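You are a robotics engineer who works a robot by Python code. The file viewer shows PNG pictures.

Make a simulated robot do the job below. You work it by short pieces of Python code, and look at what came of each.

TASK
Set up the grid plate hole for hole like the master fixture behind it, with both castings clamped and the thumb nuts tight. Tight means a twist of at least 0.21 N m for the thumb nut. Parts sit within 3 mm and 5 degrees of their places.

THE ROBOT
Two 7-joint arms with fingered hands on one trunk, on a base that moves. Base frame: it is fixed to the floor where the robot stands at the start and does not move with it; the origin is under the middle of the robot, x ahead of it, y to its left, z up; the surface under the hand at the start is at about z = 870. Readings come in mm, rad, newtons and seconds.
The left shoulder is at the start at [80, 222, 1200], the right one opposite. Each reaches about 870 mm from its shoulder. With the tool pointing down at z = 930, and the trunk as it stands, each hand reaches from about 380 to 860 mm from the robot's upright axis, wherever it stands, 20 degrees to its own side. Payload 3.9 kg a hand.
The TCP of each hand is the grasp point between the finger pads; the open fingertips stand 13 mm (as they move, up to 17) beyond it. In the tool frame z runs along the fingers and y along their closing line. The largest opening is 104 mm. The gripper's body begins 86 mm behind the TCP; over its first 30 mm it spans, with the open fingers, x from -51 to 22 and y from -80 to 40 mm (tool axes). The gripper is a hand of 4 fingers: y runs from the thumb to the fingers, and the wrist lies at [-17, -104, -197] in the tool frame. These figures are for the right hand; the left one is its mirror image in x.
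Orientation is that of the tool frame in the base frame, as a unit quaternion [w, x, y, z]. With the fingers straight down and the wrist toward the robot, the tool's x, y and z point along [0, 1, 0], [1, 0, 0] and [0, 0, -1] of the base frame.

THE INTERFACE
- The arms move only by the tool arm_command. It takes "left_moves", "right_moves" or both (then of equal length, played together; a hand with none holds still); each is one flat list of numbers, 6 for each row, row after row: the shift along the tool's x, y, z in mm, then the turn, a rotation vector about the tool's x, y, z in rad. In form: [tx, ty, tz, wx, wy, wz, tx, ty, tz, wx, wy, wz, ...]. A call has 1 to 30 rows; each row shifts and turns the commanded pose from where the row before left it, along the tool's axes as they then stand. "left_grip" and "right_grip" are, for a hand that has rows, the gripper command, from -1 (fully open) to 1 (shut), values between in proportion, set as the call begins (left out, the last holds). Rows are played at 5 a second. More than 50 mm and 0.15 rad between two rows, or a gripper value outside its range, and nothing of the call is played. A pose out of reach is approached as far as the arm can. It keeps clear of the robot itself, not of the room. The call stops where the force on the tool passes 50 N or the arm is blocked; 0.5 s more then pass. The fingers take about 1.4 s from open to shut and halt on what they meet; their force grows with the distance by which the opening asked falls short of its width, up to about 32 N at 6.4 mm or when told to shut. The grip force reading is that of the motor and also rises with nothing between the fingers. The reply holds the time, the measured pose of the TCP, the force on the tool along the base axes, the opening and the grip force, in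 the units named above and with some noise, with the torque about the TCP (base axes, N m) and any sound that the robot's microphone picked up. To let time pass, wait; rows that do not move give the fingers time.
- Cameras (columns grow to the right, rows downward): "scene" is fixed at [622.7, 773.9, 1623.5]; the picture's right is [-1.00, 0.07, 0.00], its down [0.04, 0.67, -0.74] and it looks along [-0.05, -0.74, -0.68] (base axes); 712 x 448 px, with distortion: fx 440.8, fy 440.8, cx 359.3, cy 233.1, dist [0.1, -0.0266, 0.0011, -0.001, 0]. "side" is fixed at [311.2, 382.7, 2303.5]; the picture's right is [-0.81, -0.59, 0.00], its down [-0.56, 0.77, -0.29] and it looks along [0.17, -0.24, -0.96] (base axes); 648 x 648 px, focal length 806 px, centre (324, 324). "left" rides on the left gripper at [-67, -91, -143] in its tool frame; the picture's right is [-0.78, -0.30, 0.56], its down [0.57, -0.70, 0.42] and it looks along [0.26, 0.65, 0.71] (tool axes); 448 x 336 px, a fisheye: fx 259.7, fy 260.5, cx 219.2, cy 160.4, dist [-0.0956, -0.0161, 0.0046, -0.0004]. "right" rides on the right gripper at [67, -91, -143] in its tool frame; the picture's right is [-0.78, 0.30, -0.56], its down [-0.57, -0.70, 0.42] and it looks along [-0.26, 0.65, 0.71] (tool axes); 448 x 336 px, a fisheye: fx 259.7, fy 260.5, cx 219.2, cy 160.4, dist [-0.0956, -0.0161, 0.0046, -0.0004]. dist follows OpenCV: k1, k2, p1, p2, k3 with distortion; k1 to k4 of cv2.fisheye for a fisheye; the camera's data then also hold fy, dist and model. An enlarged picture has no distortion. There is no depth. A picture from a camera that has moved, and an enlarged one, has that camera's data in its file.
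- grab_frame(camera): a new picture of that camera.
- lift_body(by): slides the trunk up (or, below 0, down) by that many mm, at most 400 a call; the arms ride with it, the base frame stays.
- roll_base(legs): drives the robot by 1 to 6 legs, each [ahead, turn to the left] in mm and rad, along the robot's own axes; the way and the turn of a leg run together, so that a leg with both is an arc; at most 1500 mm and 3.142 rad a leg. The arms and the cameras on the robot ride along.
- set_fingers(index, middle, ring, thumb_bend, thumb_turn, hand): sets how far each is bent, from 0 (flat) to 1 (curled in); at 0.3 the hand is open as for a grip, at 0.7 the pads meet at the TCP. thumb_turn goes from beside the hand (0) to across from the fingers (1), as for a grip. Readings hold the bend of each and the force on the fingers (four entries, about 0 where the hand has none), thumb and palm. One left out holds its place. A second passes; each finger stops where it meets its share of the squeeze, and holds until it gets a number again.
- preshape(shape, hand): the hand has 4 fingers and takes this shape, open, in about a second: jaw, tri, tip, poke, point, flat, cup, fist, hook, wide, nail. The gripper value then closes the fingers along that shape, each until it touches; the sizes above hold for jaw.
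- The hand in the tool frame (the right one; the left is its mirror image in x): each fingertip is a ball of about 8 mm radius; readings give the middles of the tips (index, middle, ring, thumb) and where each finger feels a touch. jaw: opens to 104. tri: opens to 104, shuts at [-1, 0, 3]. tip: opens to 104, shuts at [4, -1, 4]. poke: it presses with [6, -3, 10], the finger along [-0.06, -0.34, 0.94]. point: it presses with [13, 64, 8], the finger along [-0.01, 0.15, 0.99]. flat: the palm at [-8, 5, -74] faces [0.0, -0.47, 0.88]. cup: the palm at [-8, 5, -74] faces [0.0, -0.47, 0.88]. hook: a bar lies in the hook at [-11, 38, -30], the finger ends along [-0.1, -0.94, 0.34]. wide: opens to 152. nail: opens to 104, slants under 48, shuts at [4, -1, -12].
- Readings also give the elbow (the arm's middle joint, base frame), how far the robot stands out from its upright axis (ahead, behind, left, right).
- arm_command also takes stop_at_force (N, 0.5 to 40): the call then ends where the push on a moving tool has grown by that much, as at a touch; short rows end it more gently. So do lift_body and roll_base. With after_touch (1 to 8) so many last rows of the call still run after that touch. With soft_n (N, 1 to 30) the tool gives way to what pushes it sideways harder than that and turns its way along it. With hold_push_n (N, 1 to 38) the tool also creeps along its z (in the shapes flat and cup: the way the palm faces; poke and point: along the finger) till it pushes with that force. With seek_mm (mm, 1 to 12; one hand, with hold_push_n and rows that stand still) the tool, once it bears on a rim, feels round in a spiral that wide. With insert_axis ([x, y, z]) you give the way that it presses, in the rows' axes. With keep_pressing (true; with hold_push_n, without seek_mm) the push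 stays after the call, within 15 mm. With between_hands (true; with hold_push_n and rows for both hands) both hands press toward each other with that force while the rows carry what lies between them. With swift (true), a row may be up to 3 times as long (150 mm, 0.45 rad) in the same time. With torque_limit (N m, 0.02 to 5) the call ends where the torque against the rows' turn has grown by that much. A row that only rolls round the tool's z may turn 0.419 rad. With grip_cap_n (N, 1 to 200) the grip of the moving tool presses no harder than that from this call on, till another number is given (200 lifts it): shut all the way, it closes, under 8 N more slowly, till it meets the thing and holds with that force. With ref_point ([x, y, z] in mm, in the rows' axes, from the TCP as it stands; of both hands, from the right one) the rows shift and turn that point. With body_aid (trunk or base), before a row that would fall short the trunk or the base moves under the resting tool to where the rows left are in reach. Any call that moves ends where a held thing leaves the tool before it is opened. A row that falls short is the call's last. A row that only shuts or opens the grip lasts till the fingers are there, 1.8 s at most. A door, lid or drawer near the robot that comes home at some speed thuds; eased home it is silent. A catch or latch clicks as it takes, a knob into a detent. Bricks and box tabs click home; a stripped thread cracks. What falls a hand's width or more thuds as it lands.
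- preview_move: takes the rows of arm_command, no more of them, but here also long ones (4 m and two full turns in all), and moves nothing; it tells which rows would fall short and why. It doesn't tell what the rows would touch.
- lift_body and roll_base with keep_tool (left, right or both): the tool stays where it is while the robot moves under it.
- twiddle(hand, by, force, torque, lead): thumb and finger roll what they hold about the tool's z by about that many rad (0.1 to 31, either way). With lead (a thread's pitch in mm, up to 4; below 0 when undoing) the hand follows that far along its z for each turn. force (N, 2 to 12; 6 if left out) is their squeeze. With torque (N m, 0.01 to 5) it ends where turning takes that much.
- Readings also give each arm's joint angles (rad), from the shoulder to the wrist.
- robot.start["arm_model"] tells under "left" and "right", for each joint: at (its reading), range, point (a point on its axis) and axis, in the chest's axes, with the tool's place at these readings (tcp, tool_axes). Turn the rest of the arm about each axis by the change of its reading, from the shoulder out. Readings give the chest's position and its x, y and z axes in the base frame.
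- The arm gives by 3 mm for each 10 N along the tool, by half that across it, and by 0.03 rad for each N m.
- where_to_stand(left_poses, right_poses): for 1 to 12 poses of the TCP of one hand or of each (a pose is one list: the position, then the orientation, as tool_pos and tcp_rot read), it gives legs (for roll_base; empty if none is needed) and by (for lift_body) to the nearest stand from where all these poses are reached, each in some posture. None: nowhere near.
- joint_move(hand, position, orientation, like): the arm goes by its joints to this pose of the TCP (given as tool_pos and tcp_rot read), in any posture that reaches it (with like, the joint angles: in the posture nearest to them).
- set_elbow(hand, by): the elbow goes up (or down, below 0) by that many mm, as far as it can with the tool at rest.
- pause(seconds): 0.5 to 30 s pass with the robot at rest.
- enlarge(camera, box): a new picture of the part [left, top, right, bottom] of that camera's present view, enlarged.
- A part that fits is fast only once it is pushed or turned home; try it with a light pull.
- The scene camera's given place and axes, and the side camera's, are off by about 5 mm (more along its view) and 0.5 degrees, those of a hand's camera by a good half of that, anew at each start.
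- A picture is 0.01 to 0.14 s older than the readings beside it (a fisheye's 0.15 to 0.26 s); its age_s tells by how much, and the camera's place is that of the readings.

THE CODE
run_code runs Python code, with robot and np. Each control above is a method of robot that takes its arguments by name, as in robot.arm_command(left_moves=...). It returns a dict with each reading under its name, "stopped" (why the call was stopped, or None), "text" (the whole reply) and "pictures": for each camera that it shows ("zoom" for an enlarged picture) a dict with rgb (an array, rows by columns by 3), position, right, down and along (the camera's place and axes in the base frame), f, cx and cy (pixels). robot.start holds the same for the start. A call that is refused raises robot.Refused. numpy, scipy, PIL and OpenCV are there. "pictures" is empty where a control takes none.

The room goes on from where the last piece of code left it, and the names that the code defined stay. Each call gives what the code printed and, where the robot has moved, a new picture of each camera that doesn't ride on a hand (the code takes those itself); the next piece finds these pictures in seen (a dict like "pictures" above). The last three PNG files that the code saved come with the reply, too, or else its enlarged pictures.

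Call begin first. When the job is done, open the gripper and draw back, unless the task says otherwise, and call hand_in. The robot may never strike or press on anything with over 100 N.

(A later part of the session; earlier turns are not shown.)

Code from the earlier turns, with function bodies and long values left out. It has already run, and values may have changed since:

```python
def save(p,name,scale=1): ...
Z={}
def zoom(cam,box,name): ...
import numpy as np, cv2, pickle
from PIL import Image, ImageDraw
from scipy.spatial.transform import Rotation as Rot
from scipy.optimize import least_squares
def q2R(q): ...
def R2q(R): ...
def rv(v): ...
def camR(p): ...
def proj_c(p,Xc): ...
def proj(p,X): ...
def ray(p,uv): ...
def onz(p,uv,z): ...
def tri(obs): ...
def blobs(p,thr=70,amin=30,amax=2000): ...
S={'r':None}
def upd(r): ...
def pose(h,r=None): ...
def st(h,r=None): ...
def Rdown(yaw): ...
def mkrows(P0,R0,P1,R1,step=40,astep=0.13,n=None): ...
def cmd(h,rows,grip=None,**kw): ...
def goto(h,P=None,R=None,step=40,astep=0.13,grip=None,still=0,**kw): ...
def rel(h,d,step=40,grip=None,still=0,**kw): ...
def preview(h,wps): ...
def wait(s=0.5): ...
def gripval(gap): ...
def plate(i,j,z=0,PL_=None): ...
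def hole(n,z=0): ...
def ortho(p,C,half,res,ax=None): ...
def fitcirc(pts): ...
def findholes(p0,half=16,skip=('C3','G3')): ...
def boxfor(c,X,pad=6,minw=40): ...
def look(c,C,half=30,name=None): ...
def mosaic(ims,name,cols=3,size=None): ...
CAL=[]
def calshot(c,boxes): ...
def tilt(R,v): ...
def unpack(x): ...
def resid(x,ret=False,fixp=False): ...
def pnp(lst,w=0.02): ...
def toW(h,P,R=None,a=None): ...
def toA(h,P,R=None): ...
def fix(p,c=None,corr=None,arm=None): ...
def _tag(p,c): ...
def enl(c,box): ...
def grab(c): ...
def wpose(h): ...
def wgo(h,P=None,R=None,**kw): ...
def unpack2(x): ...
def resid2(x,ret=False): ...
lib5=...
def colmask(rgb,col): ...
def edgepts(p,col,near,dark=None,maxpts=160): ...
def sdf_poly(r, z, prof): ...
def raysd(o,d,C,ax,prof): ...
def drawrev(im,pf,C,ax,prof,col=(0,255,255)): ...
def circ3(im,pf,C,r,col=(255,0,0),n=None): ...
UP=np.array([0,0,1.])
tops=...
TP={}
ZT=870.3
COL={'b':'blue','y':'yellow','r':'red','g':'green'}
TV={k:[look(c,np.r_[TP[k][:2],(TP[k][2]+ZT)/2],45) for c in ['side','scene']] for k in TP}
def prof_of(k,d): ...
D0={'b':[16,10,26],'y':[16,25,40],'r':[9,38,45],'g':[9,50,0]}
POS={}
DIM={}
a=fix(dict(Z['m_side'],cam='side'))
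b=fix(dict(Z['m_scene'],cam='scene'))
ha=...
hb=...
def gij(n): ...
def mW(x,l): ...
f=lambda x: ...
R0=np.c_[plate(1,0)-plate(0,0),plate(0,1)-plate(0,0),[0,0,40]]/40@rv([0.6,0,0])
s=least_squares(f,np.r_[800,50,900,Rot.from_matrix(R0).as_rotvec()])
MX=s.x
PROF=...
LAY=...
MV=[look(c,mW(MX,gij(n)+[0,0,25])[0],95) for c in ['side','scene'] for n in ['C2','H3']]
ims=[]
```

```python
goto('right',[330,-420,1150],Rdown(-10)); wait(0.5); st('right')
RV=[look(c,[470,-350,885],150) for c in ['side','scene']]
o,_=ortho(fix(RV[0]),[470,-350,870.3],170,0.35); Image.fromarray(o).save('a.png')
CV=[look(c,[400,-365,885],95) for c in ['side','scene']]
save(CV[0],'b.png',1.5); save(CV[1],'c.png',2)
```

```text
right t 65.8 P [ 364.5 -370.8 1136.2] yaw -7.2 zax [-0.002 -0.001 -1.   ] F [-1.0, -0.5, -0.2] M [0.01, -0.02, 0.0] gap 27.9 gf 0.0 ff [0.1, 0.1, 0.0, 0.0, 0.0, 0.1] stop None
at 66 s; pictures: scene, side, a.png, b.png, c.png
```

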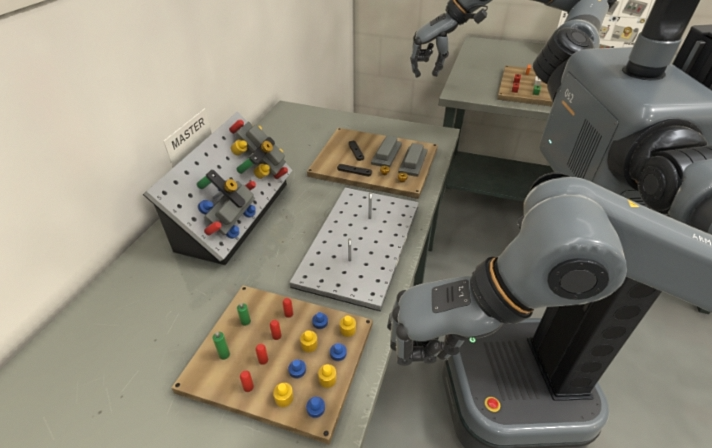

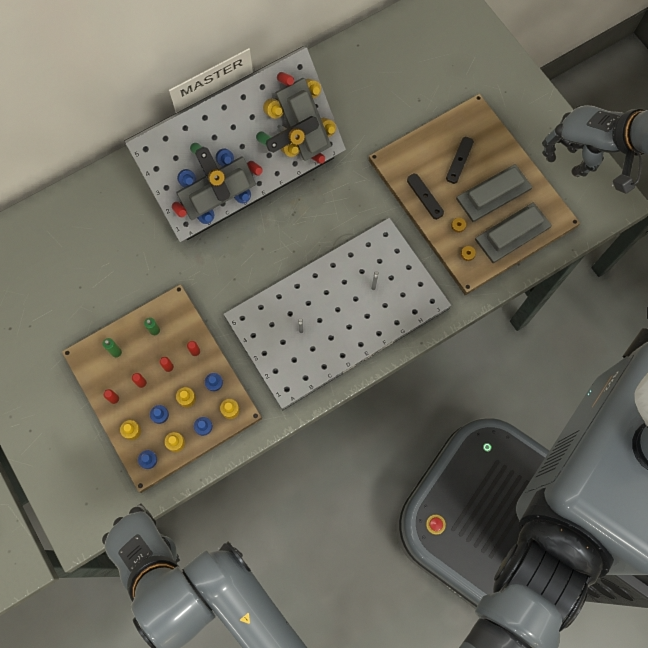

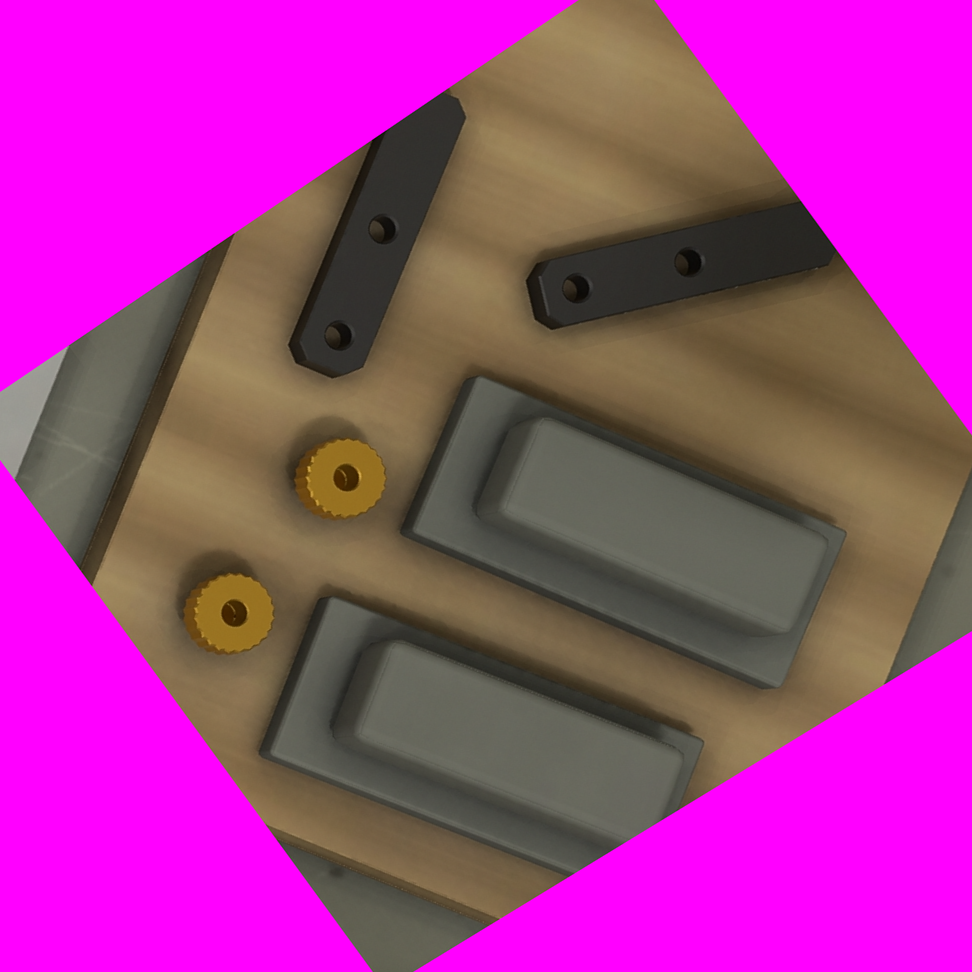

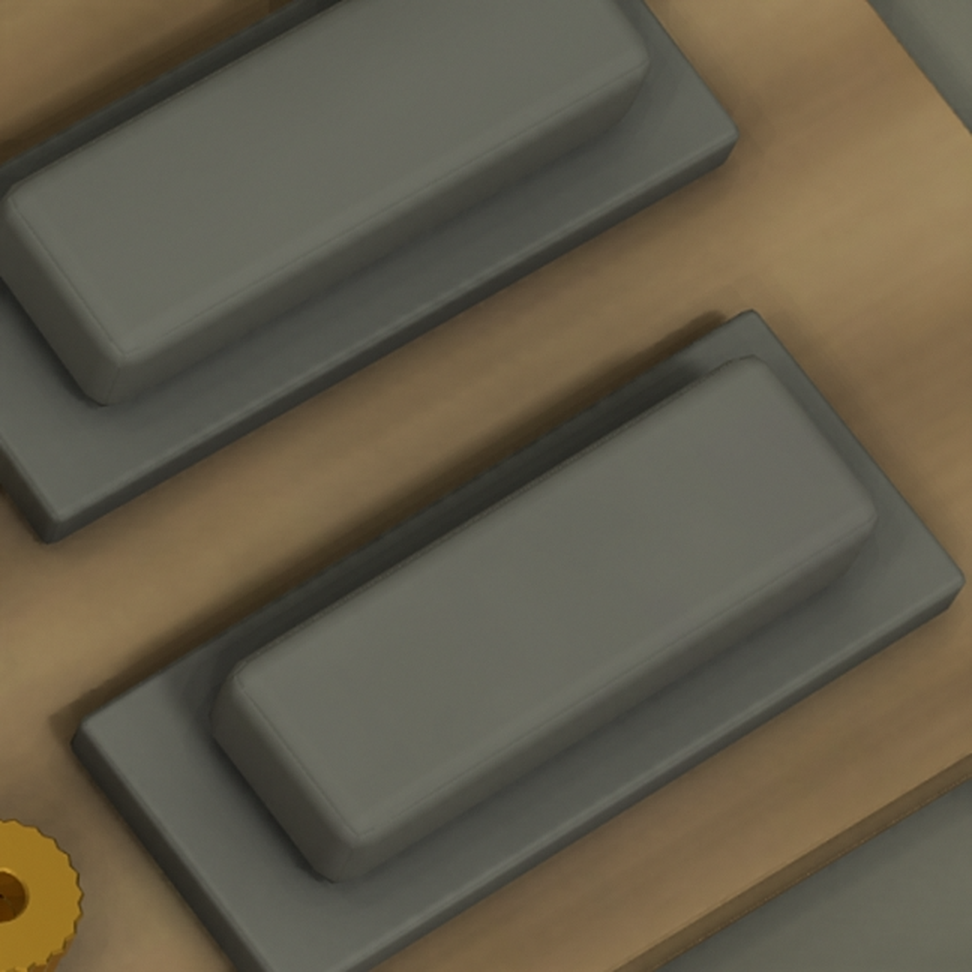

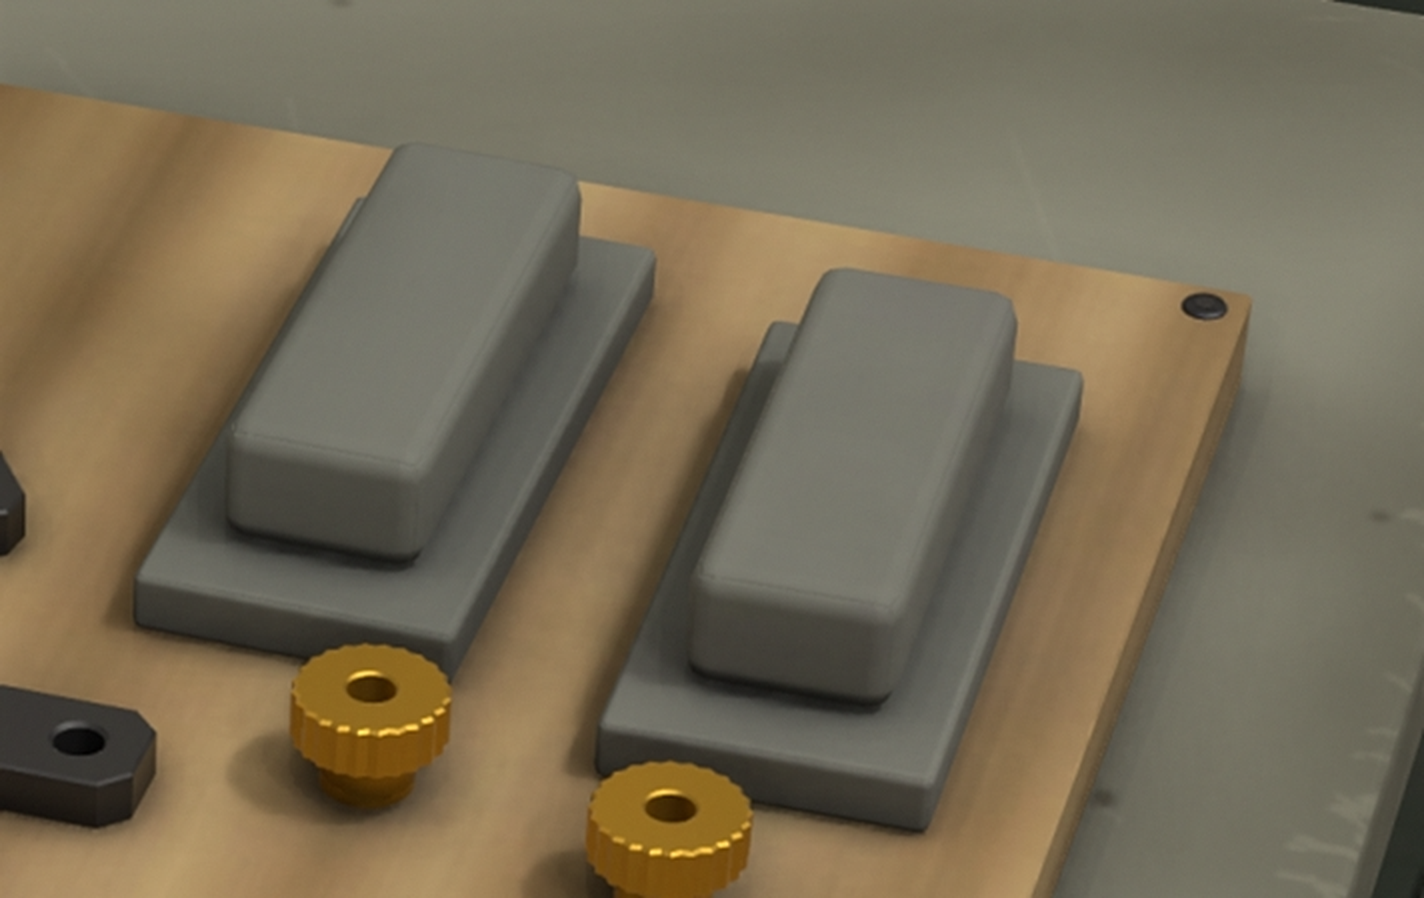

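```python
print([l for l in S['r']['text'].split('\n') if not l.startswith(('left_','right_'))])
lib6=r'''
STD=('left_','right_','clock','trunk travel','robot x','stands out','chest ','left joints allow','right joints allow')
def extra(r):
    e=[l for l in r.get('text','').split('\n') if l and not l.startswith(STD)]
    if e: print('  >>',' | '.join(e))
def upd(r):
    if 'left_tool_pos' in r or 'right_tool_pos' in r:
        S['r']={k:v for k,v in r.items() if k!='pictures'}; extra(r)
    return r
def ws(h,tag=''):
    r=S['r']; P,R=wpose(h); T=np.array(r[h+'_fingertips'])
    print(tag,h[0],'t',r['clock'],'W',P.round(1),'yaw %.1f'%np.degrees(np.arctan2(R[1,1],R[0,1])),'z',R[:2,2].round(3),'F',r.get(h+'_mean force',r[h+'_wrist_force']),'M',r[h+'_moment'],'gap',r[h+'_finger_gap'],'ff',r[h+'_finger forces'],'I',T[0],'T',T[3])
def pnp(lst,w=0.02):
    def app(p,x):
        pf=dict(fix(p)); R=camR(pf); pf['position']=pf['position']+x[:3]; R2=rv(x[3:])@R; pf['right'],pf['down'],pf['along']=R2.T; return pf
    def f(x):
        out=[]
        for p,o in lst:
            if not o: continue
            pf=app(p,x); X=np.array([plate(a[0],a[1]) for a in o]); d=ray(pf,[a[2] for a in o]); v=X-pf['position']; out.append(v-d*(v*d).sum(1)[:,None])
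        return np.r_[np.concatenate(out).ravel(),w*x[:3],w*x[3:]*300]
    s=least_squares(f,np.zeros(6),x_scale='jac',loss='soft_l1',f_scale=0.1); return s.x,np.sqrt((s.fun**2).mean()),(lambda p: app(p,s.x))
BOX={'left':[[230,40,350,160],[240,150,360,270],[320,90,440,210]],'right':[[88,40,208,160],[78,150,198,270],[4,90,124,210]]}
def locate(h,extra_pics=(),boxes=None):
    ps=[enl(h,b) for b in (boxes or BOX[h])]+list(extra_pics)
    lst=[(p,[a for a in findholes(p,10) if np.linalg.norm(a[4])<4]) for p in ps]
    n=sum(len(o) for p,o in lst)
    if n<1: print('no holes'); return None
    x,e,app=pnp(lst); pf=fix(ps[0]); P,R=wpose(h); Pn=pf['position']+x[:3]+rv(x[3:])@(P-pf['position'])
    print('  locate n',n,'rms %.3f'%e,'dTCP',Pn-P,'drot',np.degrees(x[3:]))
    CAL2.append(lst)
    return dict(app=app,P=Pn,R=rv(x[3:])@R,dP=Pn-P,ps=ps,n=n)
CAL2=[]
'''
open('lib6.py','w').write(lib6); exec(lib6)
cmd('left',[[0]*6],grip=gripval(44))
tp=plate(0.5,3.5)
wgo('left',[600,250,1050],Rdown(-22)); wgo('left',tp+[0,0,100],Rdown(-22)); wgo('left',tp+[0,0,30],Rdown(-22),step=20,still=3); ws('left')
L=locate('left')
r=rel('left',[0,0,-24],step=1.5,stop_at_force=2); ws('left'); print(r['stopped'])
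wait(1); ws('left'); L=locate('left')
mosaic([grab('left'),look('scene',tp+[0,0,20],70)],'a',2,600)
```

```text
['clock: 65.8', 'trunk travel left (down, up): [-647.0, 293.0]', 'robot x, y, heading: [2.5, -2.5, 0.001]', 'stands out: [569.0, 235.0, 573.0, 528.0]', 'chest position: [-0.6, -0.6, 1194.3]', 'chest axes: [[1.0, 0.0001, 0.0], [-0.0001, 1.0, -0.0002], [0.0, 0.0002, 1.0]]']
 l t 71.7 W [669.   83.2 901.6] yaw -21.9 z [-0.003  0.001] F [0.25, -0.35, -0.32] M [0.01, 0.02, 0.03] gap 43.0 ff [0.0, 0.1, 0.1, 0.0, 0.0, 0.0] I [-8.7 29.1  4. ] T [  0.3 -30.2   2.7]
  locate n 16 rms 0.041 dTCP [ 1.444  1.244 -0.565] drot [-0.251  0.023 -0.053]
  >> stopped in row 14 (left hand): the force on the tool changed by as much as was asked; the commanded pose now lies on the row's line, as far along as the tool got
STOPPED stopped in row 14 (left hand): the force on the tool changed by as much as was asked; the commanded pose now lies on the row's line, as far along as the tool got
 l t 75.1 W [669.   84.9 883.3] yaw -21.9 z [-0.001 -0.003] F [-0.1, 0.7, 1.3] M [-0.05, -0.04, -0.03] gap 42.1 ff [1.3, 0.0, 0.1, 0.0, 0.0, 0.1] I [-8.5 28.7  4.6] T [  0.3 -30.8   3.2]
stopped in row 14 (left hand): the force on the tool changed by as much as was asked; the commanded pose now lies on the row's line, as far along as the tool got
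 l t 76.1 W [667.8  85.  881.4] yaw -21.8 z [-0.002 -0.001] F [-0.54, -0.27, 1.79] M [-0.01, 0.06, -0.02] gap 46.0 ff [0.0, 0.1, 0.0, 0.0, 1.5, 0.0] I [-8.8 29.9  3.5] T [  0.3 -30.8   3.2]
  locate n 14 rms 0.051 dTCP [0.312 1.103 1.76 ] drot [-0.202 -0.107 -0.177]
at 76 s; pictures: scene, side, a.png
```

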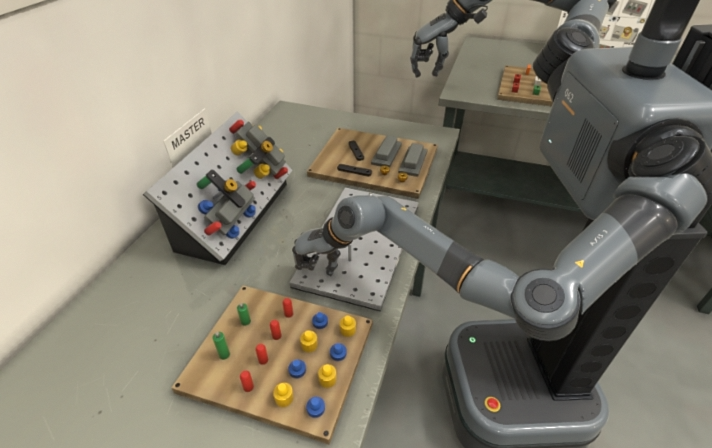

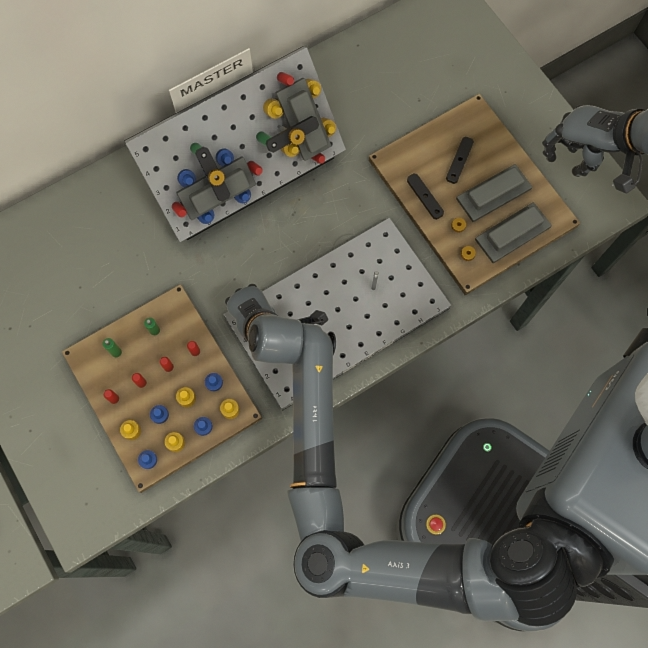

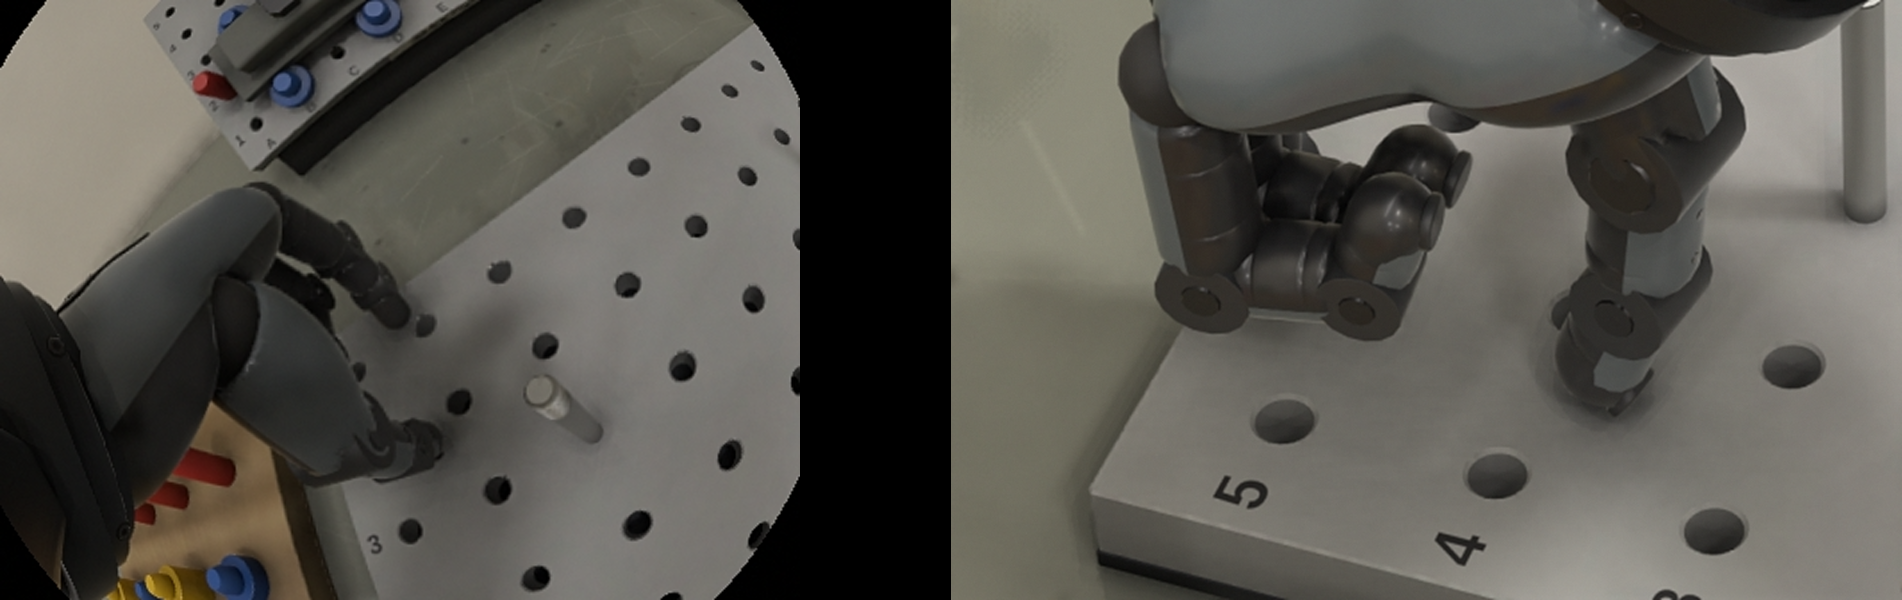

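```python
rel('left',[0,0,8],step=4,still=2); ws('left')
T=[]
for i in range(4): wait(0.5); T.append(S['r']['left_fingertips'])
T=np.mean(T,0); print(T)
L=locate('left'); ims=[]
for c,hf in [('left',45),('scene',55)]:
    p=look(c,L['P'],hf); pf=L['app'](p) if c=='left' else fix(p); im=(255*(p['rgb']/255.)**0.6).astype(np.uint8)
    for t in T: circ3(im,pf,L['P']+L['R']@t,8)
    ims.append(im)
mosaic(ims,'a',2,750)
```

```text
l t 77.0 W [668.7  84.5 890.9] yaw -21.8 z [-0.002 -0.001] F [-0.11, -0.26, 0.1] M [0.01, -0.02, 0.0] gap 45.3 ff [0.0, 0.1, 0.1, 0.0, 0.0, 0.1] I [-8.6 29.8  3.8] T [  0.3 -30.8   3.2]
[[ -8.6  29.8   3.8]
 [ 10.2  -2.6 -46.3]
 [ 30.6  -6.8 -54.2]
 [  0.3 -30.8   3.2]]
  locate n 13 rms 0.040 dTCP [ 0.423  2.063 -0.559] drot [-0.22  -0.002 -0.068]
at 79 s; pictures: scene, side
```

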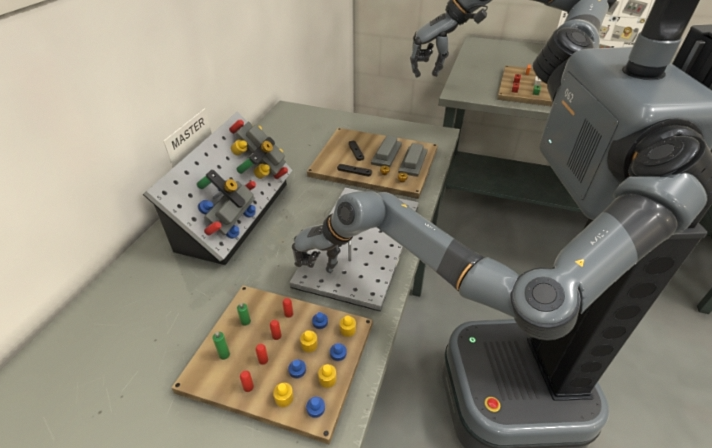

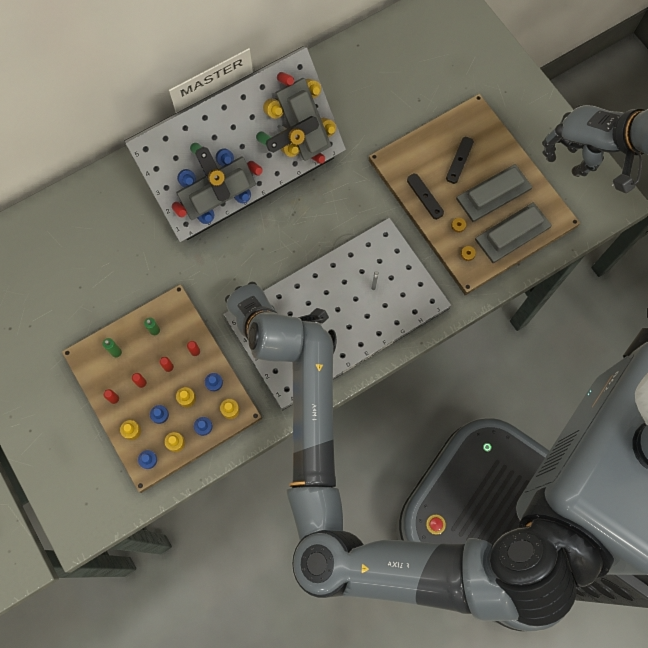

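View /workdir/runs/start0/a.png

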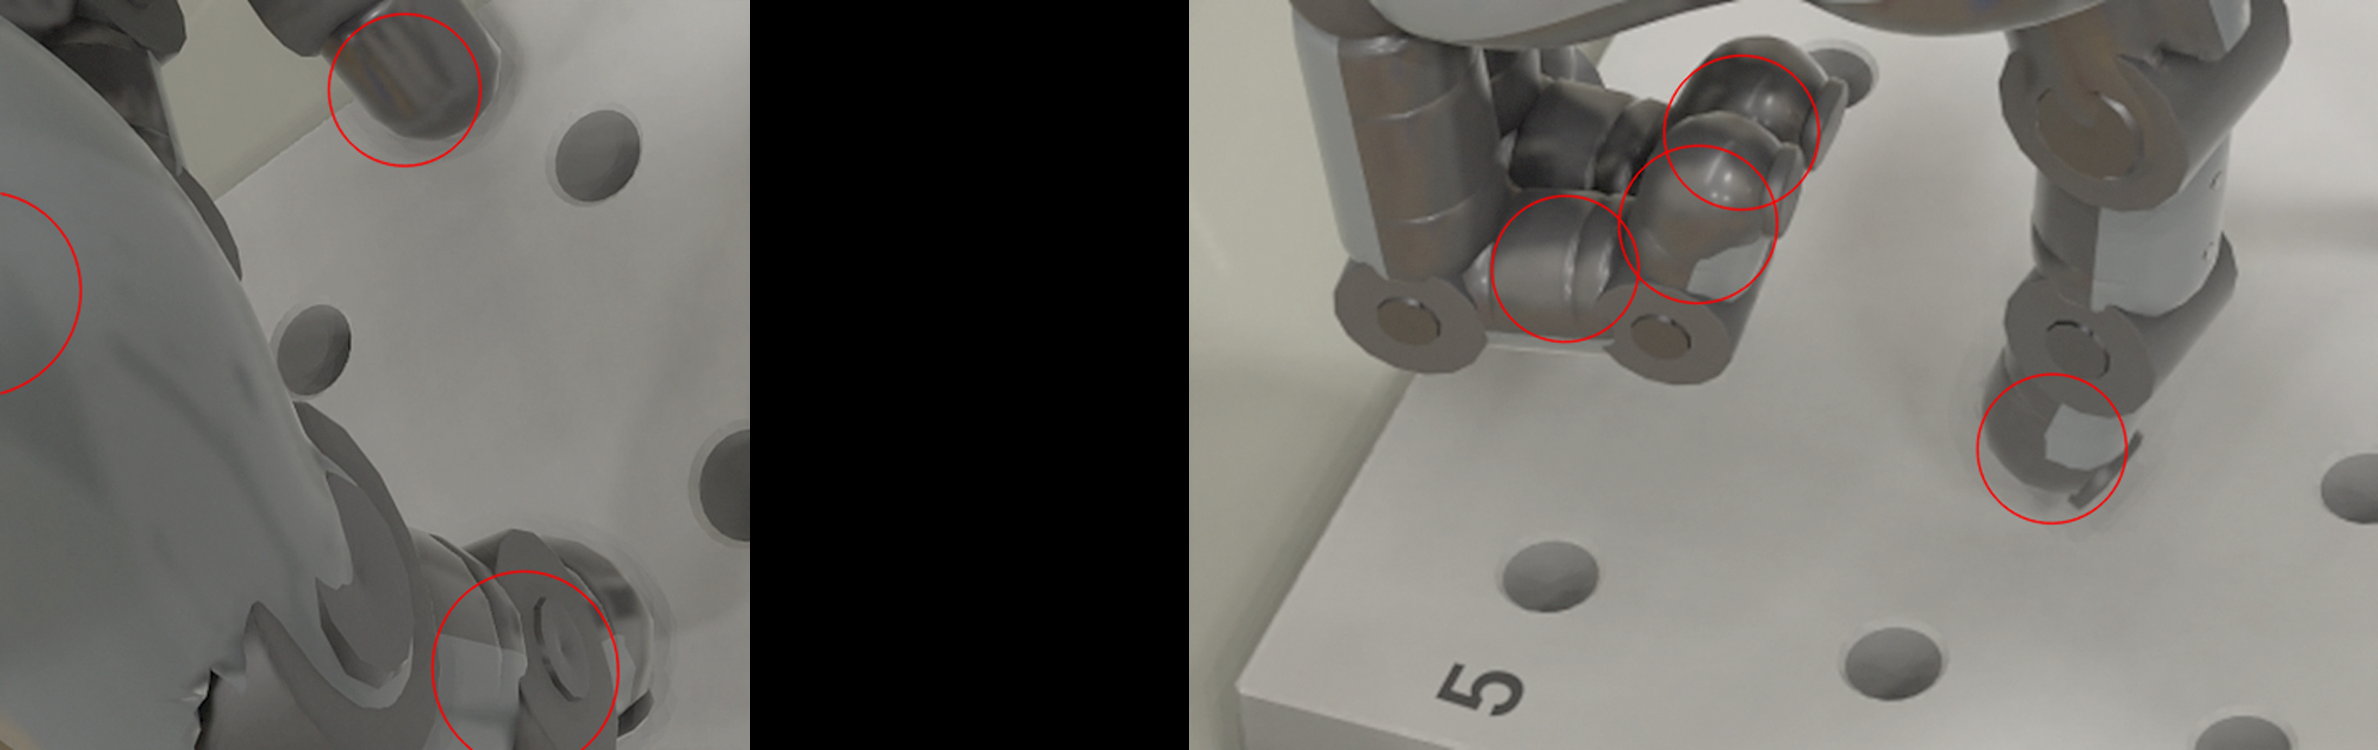

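```python
DEL={'left':np.array([-3.5,0.2,-1.2]),'right':np.zeros(3)}
rel('left',[0,0,130])
upd(robot.preshape(shape='tri',hand='left'))
for g in [46,32,18]:
    cmd('left',[[0]*6]*2,grip=gripval(g)); print(g,S['r']['left_finger_gap'],S['r']['left_fingertips'],S['r']['left_bend'])
cmd('left',[[0]*6]*2,grip=gripval(46))
def pv(h,P,yaw):
    t=preview(h,[toA(h,P+np.array([0,0,90]),Rdown(yaw)),toA(h,P,Rdown(yaw))])['text'].split('\n'); return ' | '.join(x for x in t if 'fingertips' not in x)
for n,yaws in [('J2',[-60,-22]),('J4',[-60,-22]),('G4',[-112,-90,-70,17]),('G2',[68,40,25,-160]),('H1',[-60,0]),('H5',[-60]),('F3',[-22]),('D3',[-72]),('C4',[-100,20])]:
    for y in yaws: print(n,y,pv('left',hole(n,20),y))
for k in ['g_t','y2','r4','b4']:
    for y in [-60,-22,20]: print(k,y,pv('left',POS[k]+[0,0,22],y))
mosaic([grab('left'),look('scene',wpose('left')[0]+[0,0,30],90)],'a',2,600)
```

```text
46 45.2 [[-9.7, 30.0, 4.1], [10.6, 31.5, 3.7], [30.6, -6.8, -54.2], [0.1, -32.4, 2.4]] [0.53, 0.52, 0.95, 0.53, 1.0]
32 32.8 [[-9.5, 23.9, 4.4], [10.1, 23.4, 4.3], [30.6, -6.8, -54.2], [-0.3, -24.5, 3.3]] [0.58, 0.58, 0.95, 0.57, 1.0]
18 17.4 [[-7.9, 16.8, 4.2], [11.4, 17.1, 3.8], [30.6, -6.8, -54.2], [0.1, -16.5, 2.6]] [0.64, 0.64, 0.95, 0.64, 1.0]
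J2 -60 every row is in reach
J2 -22 every row is in reach
J4 -60 every row is in reach
J4 -22 every row is in reach
G4 -112 every row is in reach
G4 -90 every row is in reach
G4 -70 every row is in reach
G4 17 every row is in reach
G2 68 every row is in reach
G2 40 every row is in reach
G2 25 every row is in reach
G2 -160 every row is in reach
H1 -60 every row is in reach
H1 0 every row is in reach
H5 -60 every row is in reach
F3 -22 every row is in reach
D3 -72 every row is in reach
C4 -100 every row is in reach
C4 20 every row is in reach
g_t -60 left hand would fall short: row 1, 2 (row 1: the arm is stretched; short by 84.0 mm and 0.209 rad; no clear posture reaches the last pose from here; it does with the base 200.0 mm ahead and 0.0 to the left; with body_aid the robot looks for a place from which the rows are in reach)
g_t -22 left hand would fall short: row 1, 2 (row 1: the arm is stretched; short by 29.0 mm and 0.0 rad; no clear posture reaches the last pose from here; it does with the base 100.0 mm ahead and 0.0 to the left; with body_aid the robot looks for a place from which the rows are in reach)
g_t 20 left hand would fall short: row 2 (row 2: the arm is stretched; short by 78.0 mm and 0.0 rad; no clear posture reaches the last pose from here; it does with the base 100.0 mm ahead and 0.0 to the left; with body_aid the robot looks for a place from which the rows are in reach)
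y2 -60 left hand would fall short: row 1, 2 (row 1: the arm is stretched; short by 6.0 mm and 0.017 rad; no clear posture reaches the last pose from here; it does with the base 100.0 mm ahead and 0.0 to the left; it does with the tool turned by [0.506, -0.14, 0.0] rad about the base axes; with body_aid the robot looks for a place from which the rows are in reach)
y2 -22 every row is in reach
y2 20 every row is in reach
r4 -60 left hand would fall short: row 1, 2 (row 1: the arm is stretched; short by 59.0 mm and 0.122 rad; no clear posture reaches the last pose from here; it does with the base 200.0 mm ahead and 0.0 to the left; with body_aid the robot looks for a place from which the rows are in reach)
r4 -22 every row is in reach
r4 20 every row is in reach
b4 -60 every row is in reach
b4 -22 every row is in reach
b4 20 every row is in reach
at 87 s; pictures: scene, side, a.png
```

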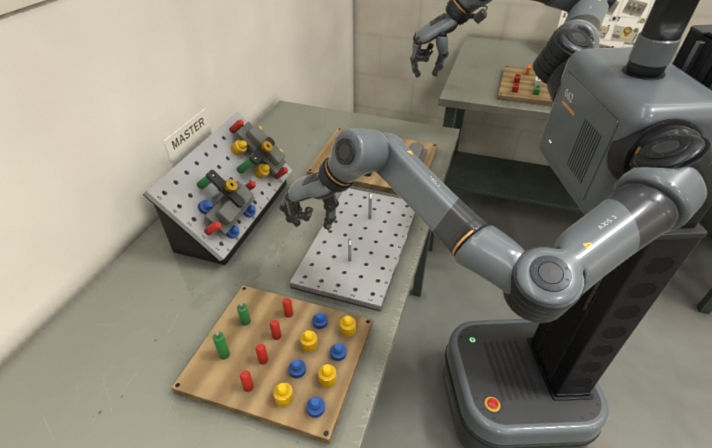

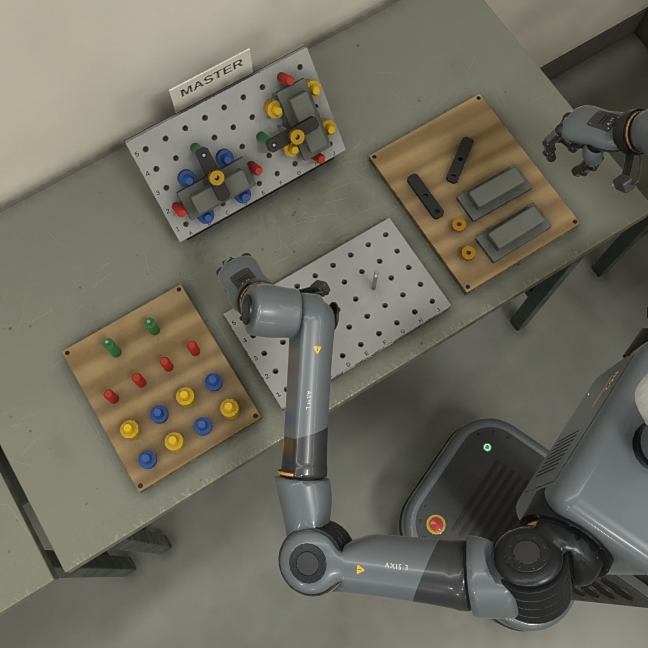

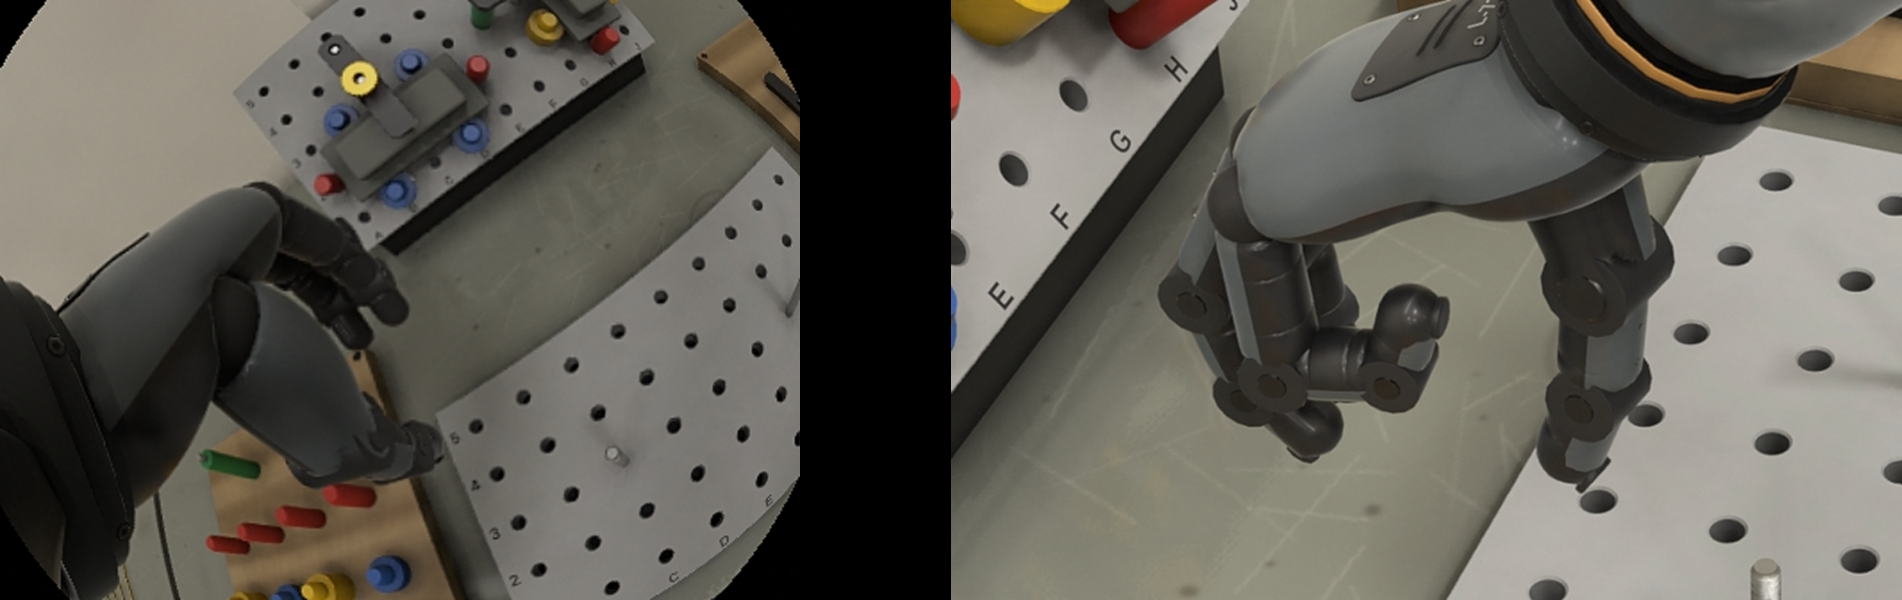

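```python
lib7=r'''
def handpts(h,shape,gap):
    ty=gap/2+8; ch=[]
    def fing(x0,x1): 
        k=np.clip((ty-8)/52,0,1)
        return [((x0,ty,4),8.5),((x0*0.5+x1*0.5,ty+18-11*k,-4-11*k),9.5),((x1,47+19*k,-33-8*k),10),((x1,42,-78),11)]
    ch.append(fing(-9,-12))
    if shape in('tri','jaw'): ch.append(fing(10.7,11))
    else: ch.append([((10.5,-2.5,-45),8.5),((11,1,-29),9.5),((11,31,-24),10),((11,42,-78),11)])
    if shape=='jaw': ch.append([((p[0]+21,p[1],p[2]-4),r) for p,r in fing(10.7,13)])
    else: ch.append([((30.6,-6.8,-54),8.5),((31,-4,-38),9.5),((33,25,-31),10),((35,38,-78),11)])
    ch.append([((0,-ty,3),8.5),((0,-ty-4,-18),10),((0,-ty*0.6-18,-56),13),((-3,-35,-85),18)])
    X=[];Rr=[]
    for c in ch:
        for (a,ra),(b,rb) in zip(c[:-1],c[1:]):
            for t in np.linspace(0,1,7): X.append(np.array(a)*(1-t)+np.array(b)*t); Rr.append(ra*(1-t)+rb*t)
    for x in (-10,10,35):
        for y,z in ((25,-82),(0,-90),(-25,-100)): X.append(np.array([x,y,z])); Rr.append(15)
    X=np.array(X,float)
    if h=='right': X[:,0]*=-1
    return X+DEL[h],np.array(Rr)
OBJ={}
def sd_obj(o,X):
    if o[0]=='rev': d=X-o[1]; return sdf_poly(np.hypot(d[:,0],d[:,1]),d[:,2],o[2])
    if o[0]=='box':
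        q=np.abs((X-o[1])@o[2])-np.array(o[3]); return np.linalg.norm(np.maximum(q,0),axis=1)+np.minimum(q.max(1),0)
def clear(h,shape,gap,P,R,skip=()):
    X,r=handpts(h,shape,gap); best=(99,None)
    X=np.concatenate([P+X@R.T+[0,0,dz] for dz in (0,8,16,26,40)]); r=np.tile(r,5)
    for k,o in OBJ.items():
        if k in skip or np.linalg.norm(o[1][:2]-P[:2])>190: continue
        d=(sd_obj(o,X)-r).min()
        if d<best[0]: best=(round(float(d),1),k)
    return best
def gpt(h,shape,w):
    s=1 if h=='left' else -1
    if shape=='tri': return np.array([0.5*s,-1.3 if w>25 else -1.8,3.4])+DEL[h]
    return np.array([-4.1*s,-0.6,3.4])+DEL[h]
def yawscan(h,shape,gap,C,skip=(),yaws=range(-120,70,10),w=30):
    return {y:clear(h,shape,gap,C-Rdown(y)@gpt(h,shape,w),Rdown(y),skip) for y in yaws}
'''
open('lib7.py','w').write(lib7); exec(lib7)
KIND={k:(k[0] if k[0]!='g' else k.replace('_','')) for k in POS}
PROF['gsp']=[(0,0),(9.7,0),(9.7,48),(4,48),(4,57),(0,57)]; PROF['gtp']=[(0,0),(9.7,0),(9.7,62),(4,62),(4,71),(0,71)]
for k in POS: OBJ[k]=('rev',POS[k],PROF[KIND[k]+('p' if k[0]=='g' else '')])
# stud heights
SV=[p for p in CAL if p['cam']=='scene']
for n,uv,p in [('C3',[(868-634)*449/400,(606-400)*449/400],SV[1]),('G3',[(1545-1268)*449/400,(499-400)*449/400],SV[2])]:
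    zs=np.arange(40,100,0.1); e=np.linalg.norm(proj(fix(p),hole(n)+zs[:,None]*UP)-uv,axis=1); print(n,zs[e.argmin()],e.min())
    OBJ['stud'+n]=('rev',hole(n),[(0,0),(4,0),(4,zs[e.argmin()]),(0,zs[e.argmin()])])
for k in ['y3','y4','y1','y2']: print(k,yawscan('left','tri',46,POS[k]+[0,0,18],[k]))
for n in ['G2','G4','J2','J4']: print(n,yawscan('left','tri',46,hole(n,18)))
for n in ['B3','D3']: print(n,yawscan('left','tri',30,hole(n,20)))
```

```text
C3 69.50000000000043 0.6978702103238446
G3 83.30000000000061 1.1337698086357177
y3 {-120: (4.3, 'b3'), -110: (3.9, 'b3'), -100: (5.2, 'b3'), -90: (8.0, 'b3'), -80: (11.9, 'b3'), -70: (12.0, 'b1'), -60: (7.4, 'b1'), -50: (4.2, 'b1'), -40: (0.0, 'b1'), -30: (0.0, 'b1'), -20: (2.5, 'b1'), -10: (-0.7, 'b1'), 0: (1.1, 'b1'), 10: (5.6, 'b1'), 20: (8.5, 'b3'), 30: (4.0, 'b3'), 40: (1.0, 'b3'), 50: (-3.4, 'b3'), 60: (-3.4, 'b3')}
y4 {-120: (-3.4, 'b3'), -110: (-0.5, 'b3'), -100: (-4.0, 'b3'), -90: (-2.2, 'b3'), -80: (2.4, 'b3'), -70: (6.3, 'b3'), -60: (7.5, 'b2'), -50: (4.2, 'b2'), -40: (0.1, 'b2'), -30: (-0.1, 'b2'), -20: (2.6, 'b2'), -10: (-0.7, 'b2'), 0: (1.0, 'b2'), 10: (5.5, 'b2'), 20: (8.6, 'b4'), 30: (4.2, 'b4'), 40: (1.1, 'b4'), 50: (-3.2, 'b4'), 60: (-3.3, 'b4')}
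y1 {-120: (-3.4, 'b1'), -110: (-0.3, 'b1'), -100: (-4.0, 'b1'), -90: (-2.2, 'b1'), -80: (2.4, 'b1'), -70: (6.3, 'b1'), -60: (11.2, 'b1'), -50: (6.5, 'r2'), -40: (1.0, 'r2'), -30: (0.2, 'r2'), -20: (2.8, 'r2'), -10: (-0.4, 'r2'), 0: (1.8, 'r2'), 10: (8.2, 'r2'), 20: (8.5, 'b2'), 30: (4.0, 'b2'), 40: (1.1, 'b2'), 50: (-3.3, 'b2'), 60: (-3.3, 'b2')}
y2 {-120: (-3.5, 'b2'), -110: (-0.4, 'b2'), -100: (-4.0, 'b2'), -90: (-2.3, 'b2'), -80: (2.3, 'b2'), -70: (6.2, 'b2'), -60: (11.1, 'b2'), -50: (6.4, 'r4'), -40: (1.0, 'r4'), -30: (0.2, 'r4'), -20: (2.8, 'r4'), -10: (-0.4, 'r4'), 0: (1.9, 'r4'), 10: (8.3, 'r4'), 20: (16.6, 'r4'), 30: (13.8, 'b2'), 40: (9.6, 'b2'), 50: (6.3, 'b2'), 60: (4.3, 'b2')}
G2 {-120: (-3.9, 'studG3'), -110: (-4.4, 'studG3'), -100: (-5.6, 'studG3'), -90: (-8.3, 'studG3'), -80: (-12.1, 'studG3'), -70: (-11.2, 'studG3'), -60: (-5.7, 'studG3'), -50: (-4.2, 'studG3'), -40: (-10.8, 'studG3'), -30: (-8.2, 'studG3'), -20: (-4.1, 'studG3'), -10: (-11.1, 'studG3'), 0: (-7.9, 'studG3'), 10: (-1.3, 'studG3'), 20: (5.0, 'studG3'), 30: (10.8, 'studG3'), 40: (14.8, 'studG3'), 50: (18.6, 'studG3'), 60: (22.6, 'studG3')}
G4 {-120: (22.6, 'studG3'), -110: (23.0, 'studG3'), -100: (23.4, 'studG3'), -90: (21.7, 'studG3'), -80: (16.3, 'studG3'), -70: (10.7, 'studG3'), -60: (5.0, 'studG3'), -50: (-0.9, 'studG3'), -40: (-6.4, 'studG3'), -30: (-11.4, 'studG3'), -20: (-12.3, 'studG3'), -10: (-7.7, 'studG3'), 0: (-1.7, 'studG3'), 10: (4.4, 'studG3'), 20: (10.3, 'studG3'), 30: (6.7, 'studG3'), 40: (1.8, 'studG3'), 50: (-2.0, 'studG3'), 60: (-3.9, 'studG3')}
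J2 {-120: (39.8, 'studG3'), -110: (43.7, 'studG3'), -100: (45.4, 'studG3'), -90: (43.3, 'studG3'), -80: (43.0, 'studG3'), -70: (44.4, 'studG3'), -60: (44.5, 'studG3'), -50: (43.3, 'studG3'), -40: (40.3, 'studG3'), -30: (35.5, 'studG3'), -20: (30.7, 'studG3'), -10: (26.4, 'studG3'), 0: (25.1, 'studG3'), 10: (27.1, 'studG3'), 20: (20.6, 'studG3'), 30: (17.8, 'studG3'), 40: (19.7, 'studG3'), 50: (17.8, 'studG3'), 60: (18.3, 'studG3')}
J4 {-120: (43.5, 'studG3'), -110: (39.8, 'studG3'), -100: (37.2, 'studG3'), -90: (36.1, 'studG3'), -80: (36.7, 'studG3'), -70: (38.8, 'studG3'), -60: (42.4, 'studG3'), -50: (46.4, 'studG3'), -40: (43.8, 'studG3'), -30: (42.9, 'studG3'), -20: (43.8, 'studG3'), -10: (45.2, 'studG3'), 0: (43.5, 'studG3'), 10: (42.0, 'studG3'), 20: (36.8, 'studG3'), 30: (32.4, 'studG3'), 40: (27.5, 'studG3'), 50: (25.2, 'studG3'), 60: (26.2, 'studG3')}
B3 {-120: (-8.7, 'studC3'), -110: (-3.9, 'studC3'), -100: (-10.8, 'studC3'), -90: (-9.1, 'studC3'), -80: (-2.5, 'studC3'), -70: (3.6, 'studC3'), -60: (9.2, 'studC3'), -50: (13.9, 'studC3'), -40: (18.4, 'studC3'), -30: (23.0, 'studC3'), -20: (27.4, 'studC3'), -10: (27.8, 'studC3'), 0: (23.1, 'studC3'), 10: (18.2, 'studC3'), 20: (13.1, 'studC3'), 30: (8.0, 'studC3'), 40: (3.0, 'studC3'), 50: (-1.4, 'studC3'), 60: (-4.5, 'studC3')}
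D3 {-120: (-4.5, 'studC3'), -110: (-5.1, 'studC3'), -100: (-2.9, 'studC3'), -90: (1.1, 'studC3'), -80: (6.0, 'studC3'), -70: (11.0, 'studC3'), -60: (7.5, 'studC3'), -50: (2.5, 'studC3'), -40: (-1.7, 'studC3'), -30: (-3.9, 'studC3'), -20: (-4.4, 'studC3'), -10: (-5.6, 'studC3'), 0: (-8.3, 'studC3'), 10: (-12.1, 'studC3'), 20: (-11.2, 'studC3'), 30: (-5.7, 'studC3'), 40: (-4.8, 'studC3'), 50: (-11.2, 'studC3'), 60: (-8.7, 'studC3')}
at 87 s; pictures: none, as the robot has not moved
```

```python
lib8=r'''
def handmask_ok(h,pf,uv,P,R,shape,margin=2.5):
    X,r=handpts(h,shape,S['r'][h+'_finger_gap']); X=P+X@R.T; d=ray(pf,uv); v=X-pf['position']
    t=d@v.T; dist=np.sqrt(np.maximum((v*v).sum(1)[None]-t*t,0)); return dist-r[None],t
def partedges(p,pf,kind,C,ax):
    col={'b':'blue','y':'yellow','r':'red','g':'green'}[kind[0]]; prof=PROF[kind]
    e=edgepts(pf,col,C+ax*prof[2][1]*0.6,maxpts=220)
    # drop points whose outside neighbour is finger-dark or hidden by the hand
    g=cv2.GaussianBlur(p['rgb'].astype(np.float32),(0,0),1); t=np.roll(e,-2,0)-np.roll(e,2,0); t/=np.maximum(np.linalg.norm(t,axis=1),1e-6)[:,None]; n=np.c_[-t[:,1],t[:,0]]
    return e
def fitpart(pfs,kind,C0,ax0=UP,free='xy',verbose=True,name=None,wz=0.3,wt=0.3):
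    prof=PROF[kind]; E=[]
    for pf in pfs:
        e=partedges(pf,pf,kind,C0,ax0); E.append([pf,e,ray(pf,e)])
    hm=prof[2][1]*0.6; M0=C0+ax0*hm
    def get(x):
        x=np.r_[x,np.zeros(5-len(x))]; ax=rv([x[3]/30,x[4]/30,0])@ax0; return M0+x[:3]-ax*hm,ax
    n={'xy':2,'xyz':3,'all':5}[free]; x=np.zeros(n); keep=[np.ones(len(e[1]),bool) for e in E]
    pw=np.array([0.02,0.02,wz,wt,wt])[:n]
    for lo,fs in [(None,0.6),(-1.0,0.25),(-0.45,0.12)]:
        if lo is not None:
            C,ax=get(x); keep=[]
            for pf,e,d in E:
                s=raysd(pf['position'],d,C,ax,prof); keep.append((s>lo)&(s<-2*lo))
        def f(x):
            C,ax=get(x); return np.r_[np.concatenate([raysd(e[0]['position'],e[2][k],C,ax,prof) for e,k in zip(E,keep) if k.any()]),pw*x]
        def jac(x):
            return np.array([(f(x+0.05*v)-f(x-0.05*v))/0.1 for v in np.eye(n)]).T
        s=least_squares(f,x,jac=jac,loss='cauchy',f_scale=fs,max_nfev=12,xtol=1e-3); x=s.x
    C,ax=get(x)
    if verbose: print('  fit',kind,'C',C.round(2),'tilt',np.degrees(ax[:2]).round(1),'inl',[(int(k.sum()),len(k)) for k in keep],'med %.2f'%np.median(np.abs(s.fun)))
    ims=[]
    for (pf,e,d),k in zip(E,keep):
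        im=(255*(pf['rgb']/255.)**0.75).astype(np.uint8); drawrev(im,pf,C,ax,prof)
        for u,kk in zip(e,k):
            if not kk: cv2.circle(im,(int(u[0]),int(u[1])),1,(255,0,255),-1)
        ims.append(im)
    FIT['ims']=ims; FIT['inl']=[int(k.sum()) for k in keep]
    if name: mosaic(ims,name,3)
    return C,ax
FIT={}
def settle(h,n=3): return cmd(h,[[0]*6]*n)
def wfine(h,P,R,tol=0.5,it=3,**kw):
    for i in range(it):
        P0,R0=wpose(h)
        if i>0 and np.linalg.norm(P0-P)<tol: break
        r=wgo(h,P,R,still=2,**kw)
        if r['stopped']: return r
'''
open('lib8.py','w').write(lib8); exec(lib8)
h='left'; k='y3'; R=Rdown(-72); G=gpt(h,'tri',31); Pg=POS[k]+[0,0,18]-R@G
wgo(h,Pg+[0,0,110],R); wfine(h,Pg+[0,0,42],R,step=20); ws(h)
p=look(h,POS[k]+[0,0,20],38); C,ax=fitpart([fix(p)],'y',POS[k],name='a'); print(C-POS[k])
mosaic(FIT['ims']+[grab(h)],'a',2,600)
```

```text
l t 91.6 W [609.  249.9 935.1] yaw -72.3 z [ 0.001 -0.001] F [0.11, 0.0, 0.32] M [-0.03, 0.0, 0.04] gap 45.4 ff [0.0, 0.1, 0.1, 0.0, 0.0, 0.0] I [-10.8  30.3   3.9] T [ -0.7 -31.3   2.9]
  fit y C [604.53 249.79 870.3 ] tilt [0. 0.] inl [(207, 234)] med 0.10
[-1.189  1.429  0.   ]
at 92 s; pictures: scene, side, a.png
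```

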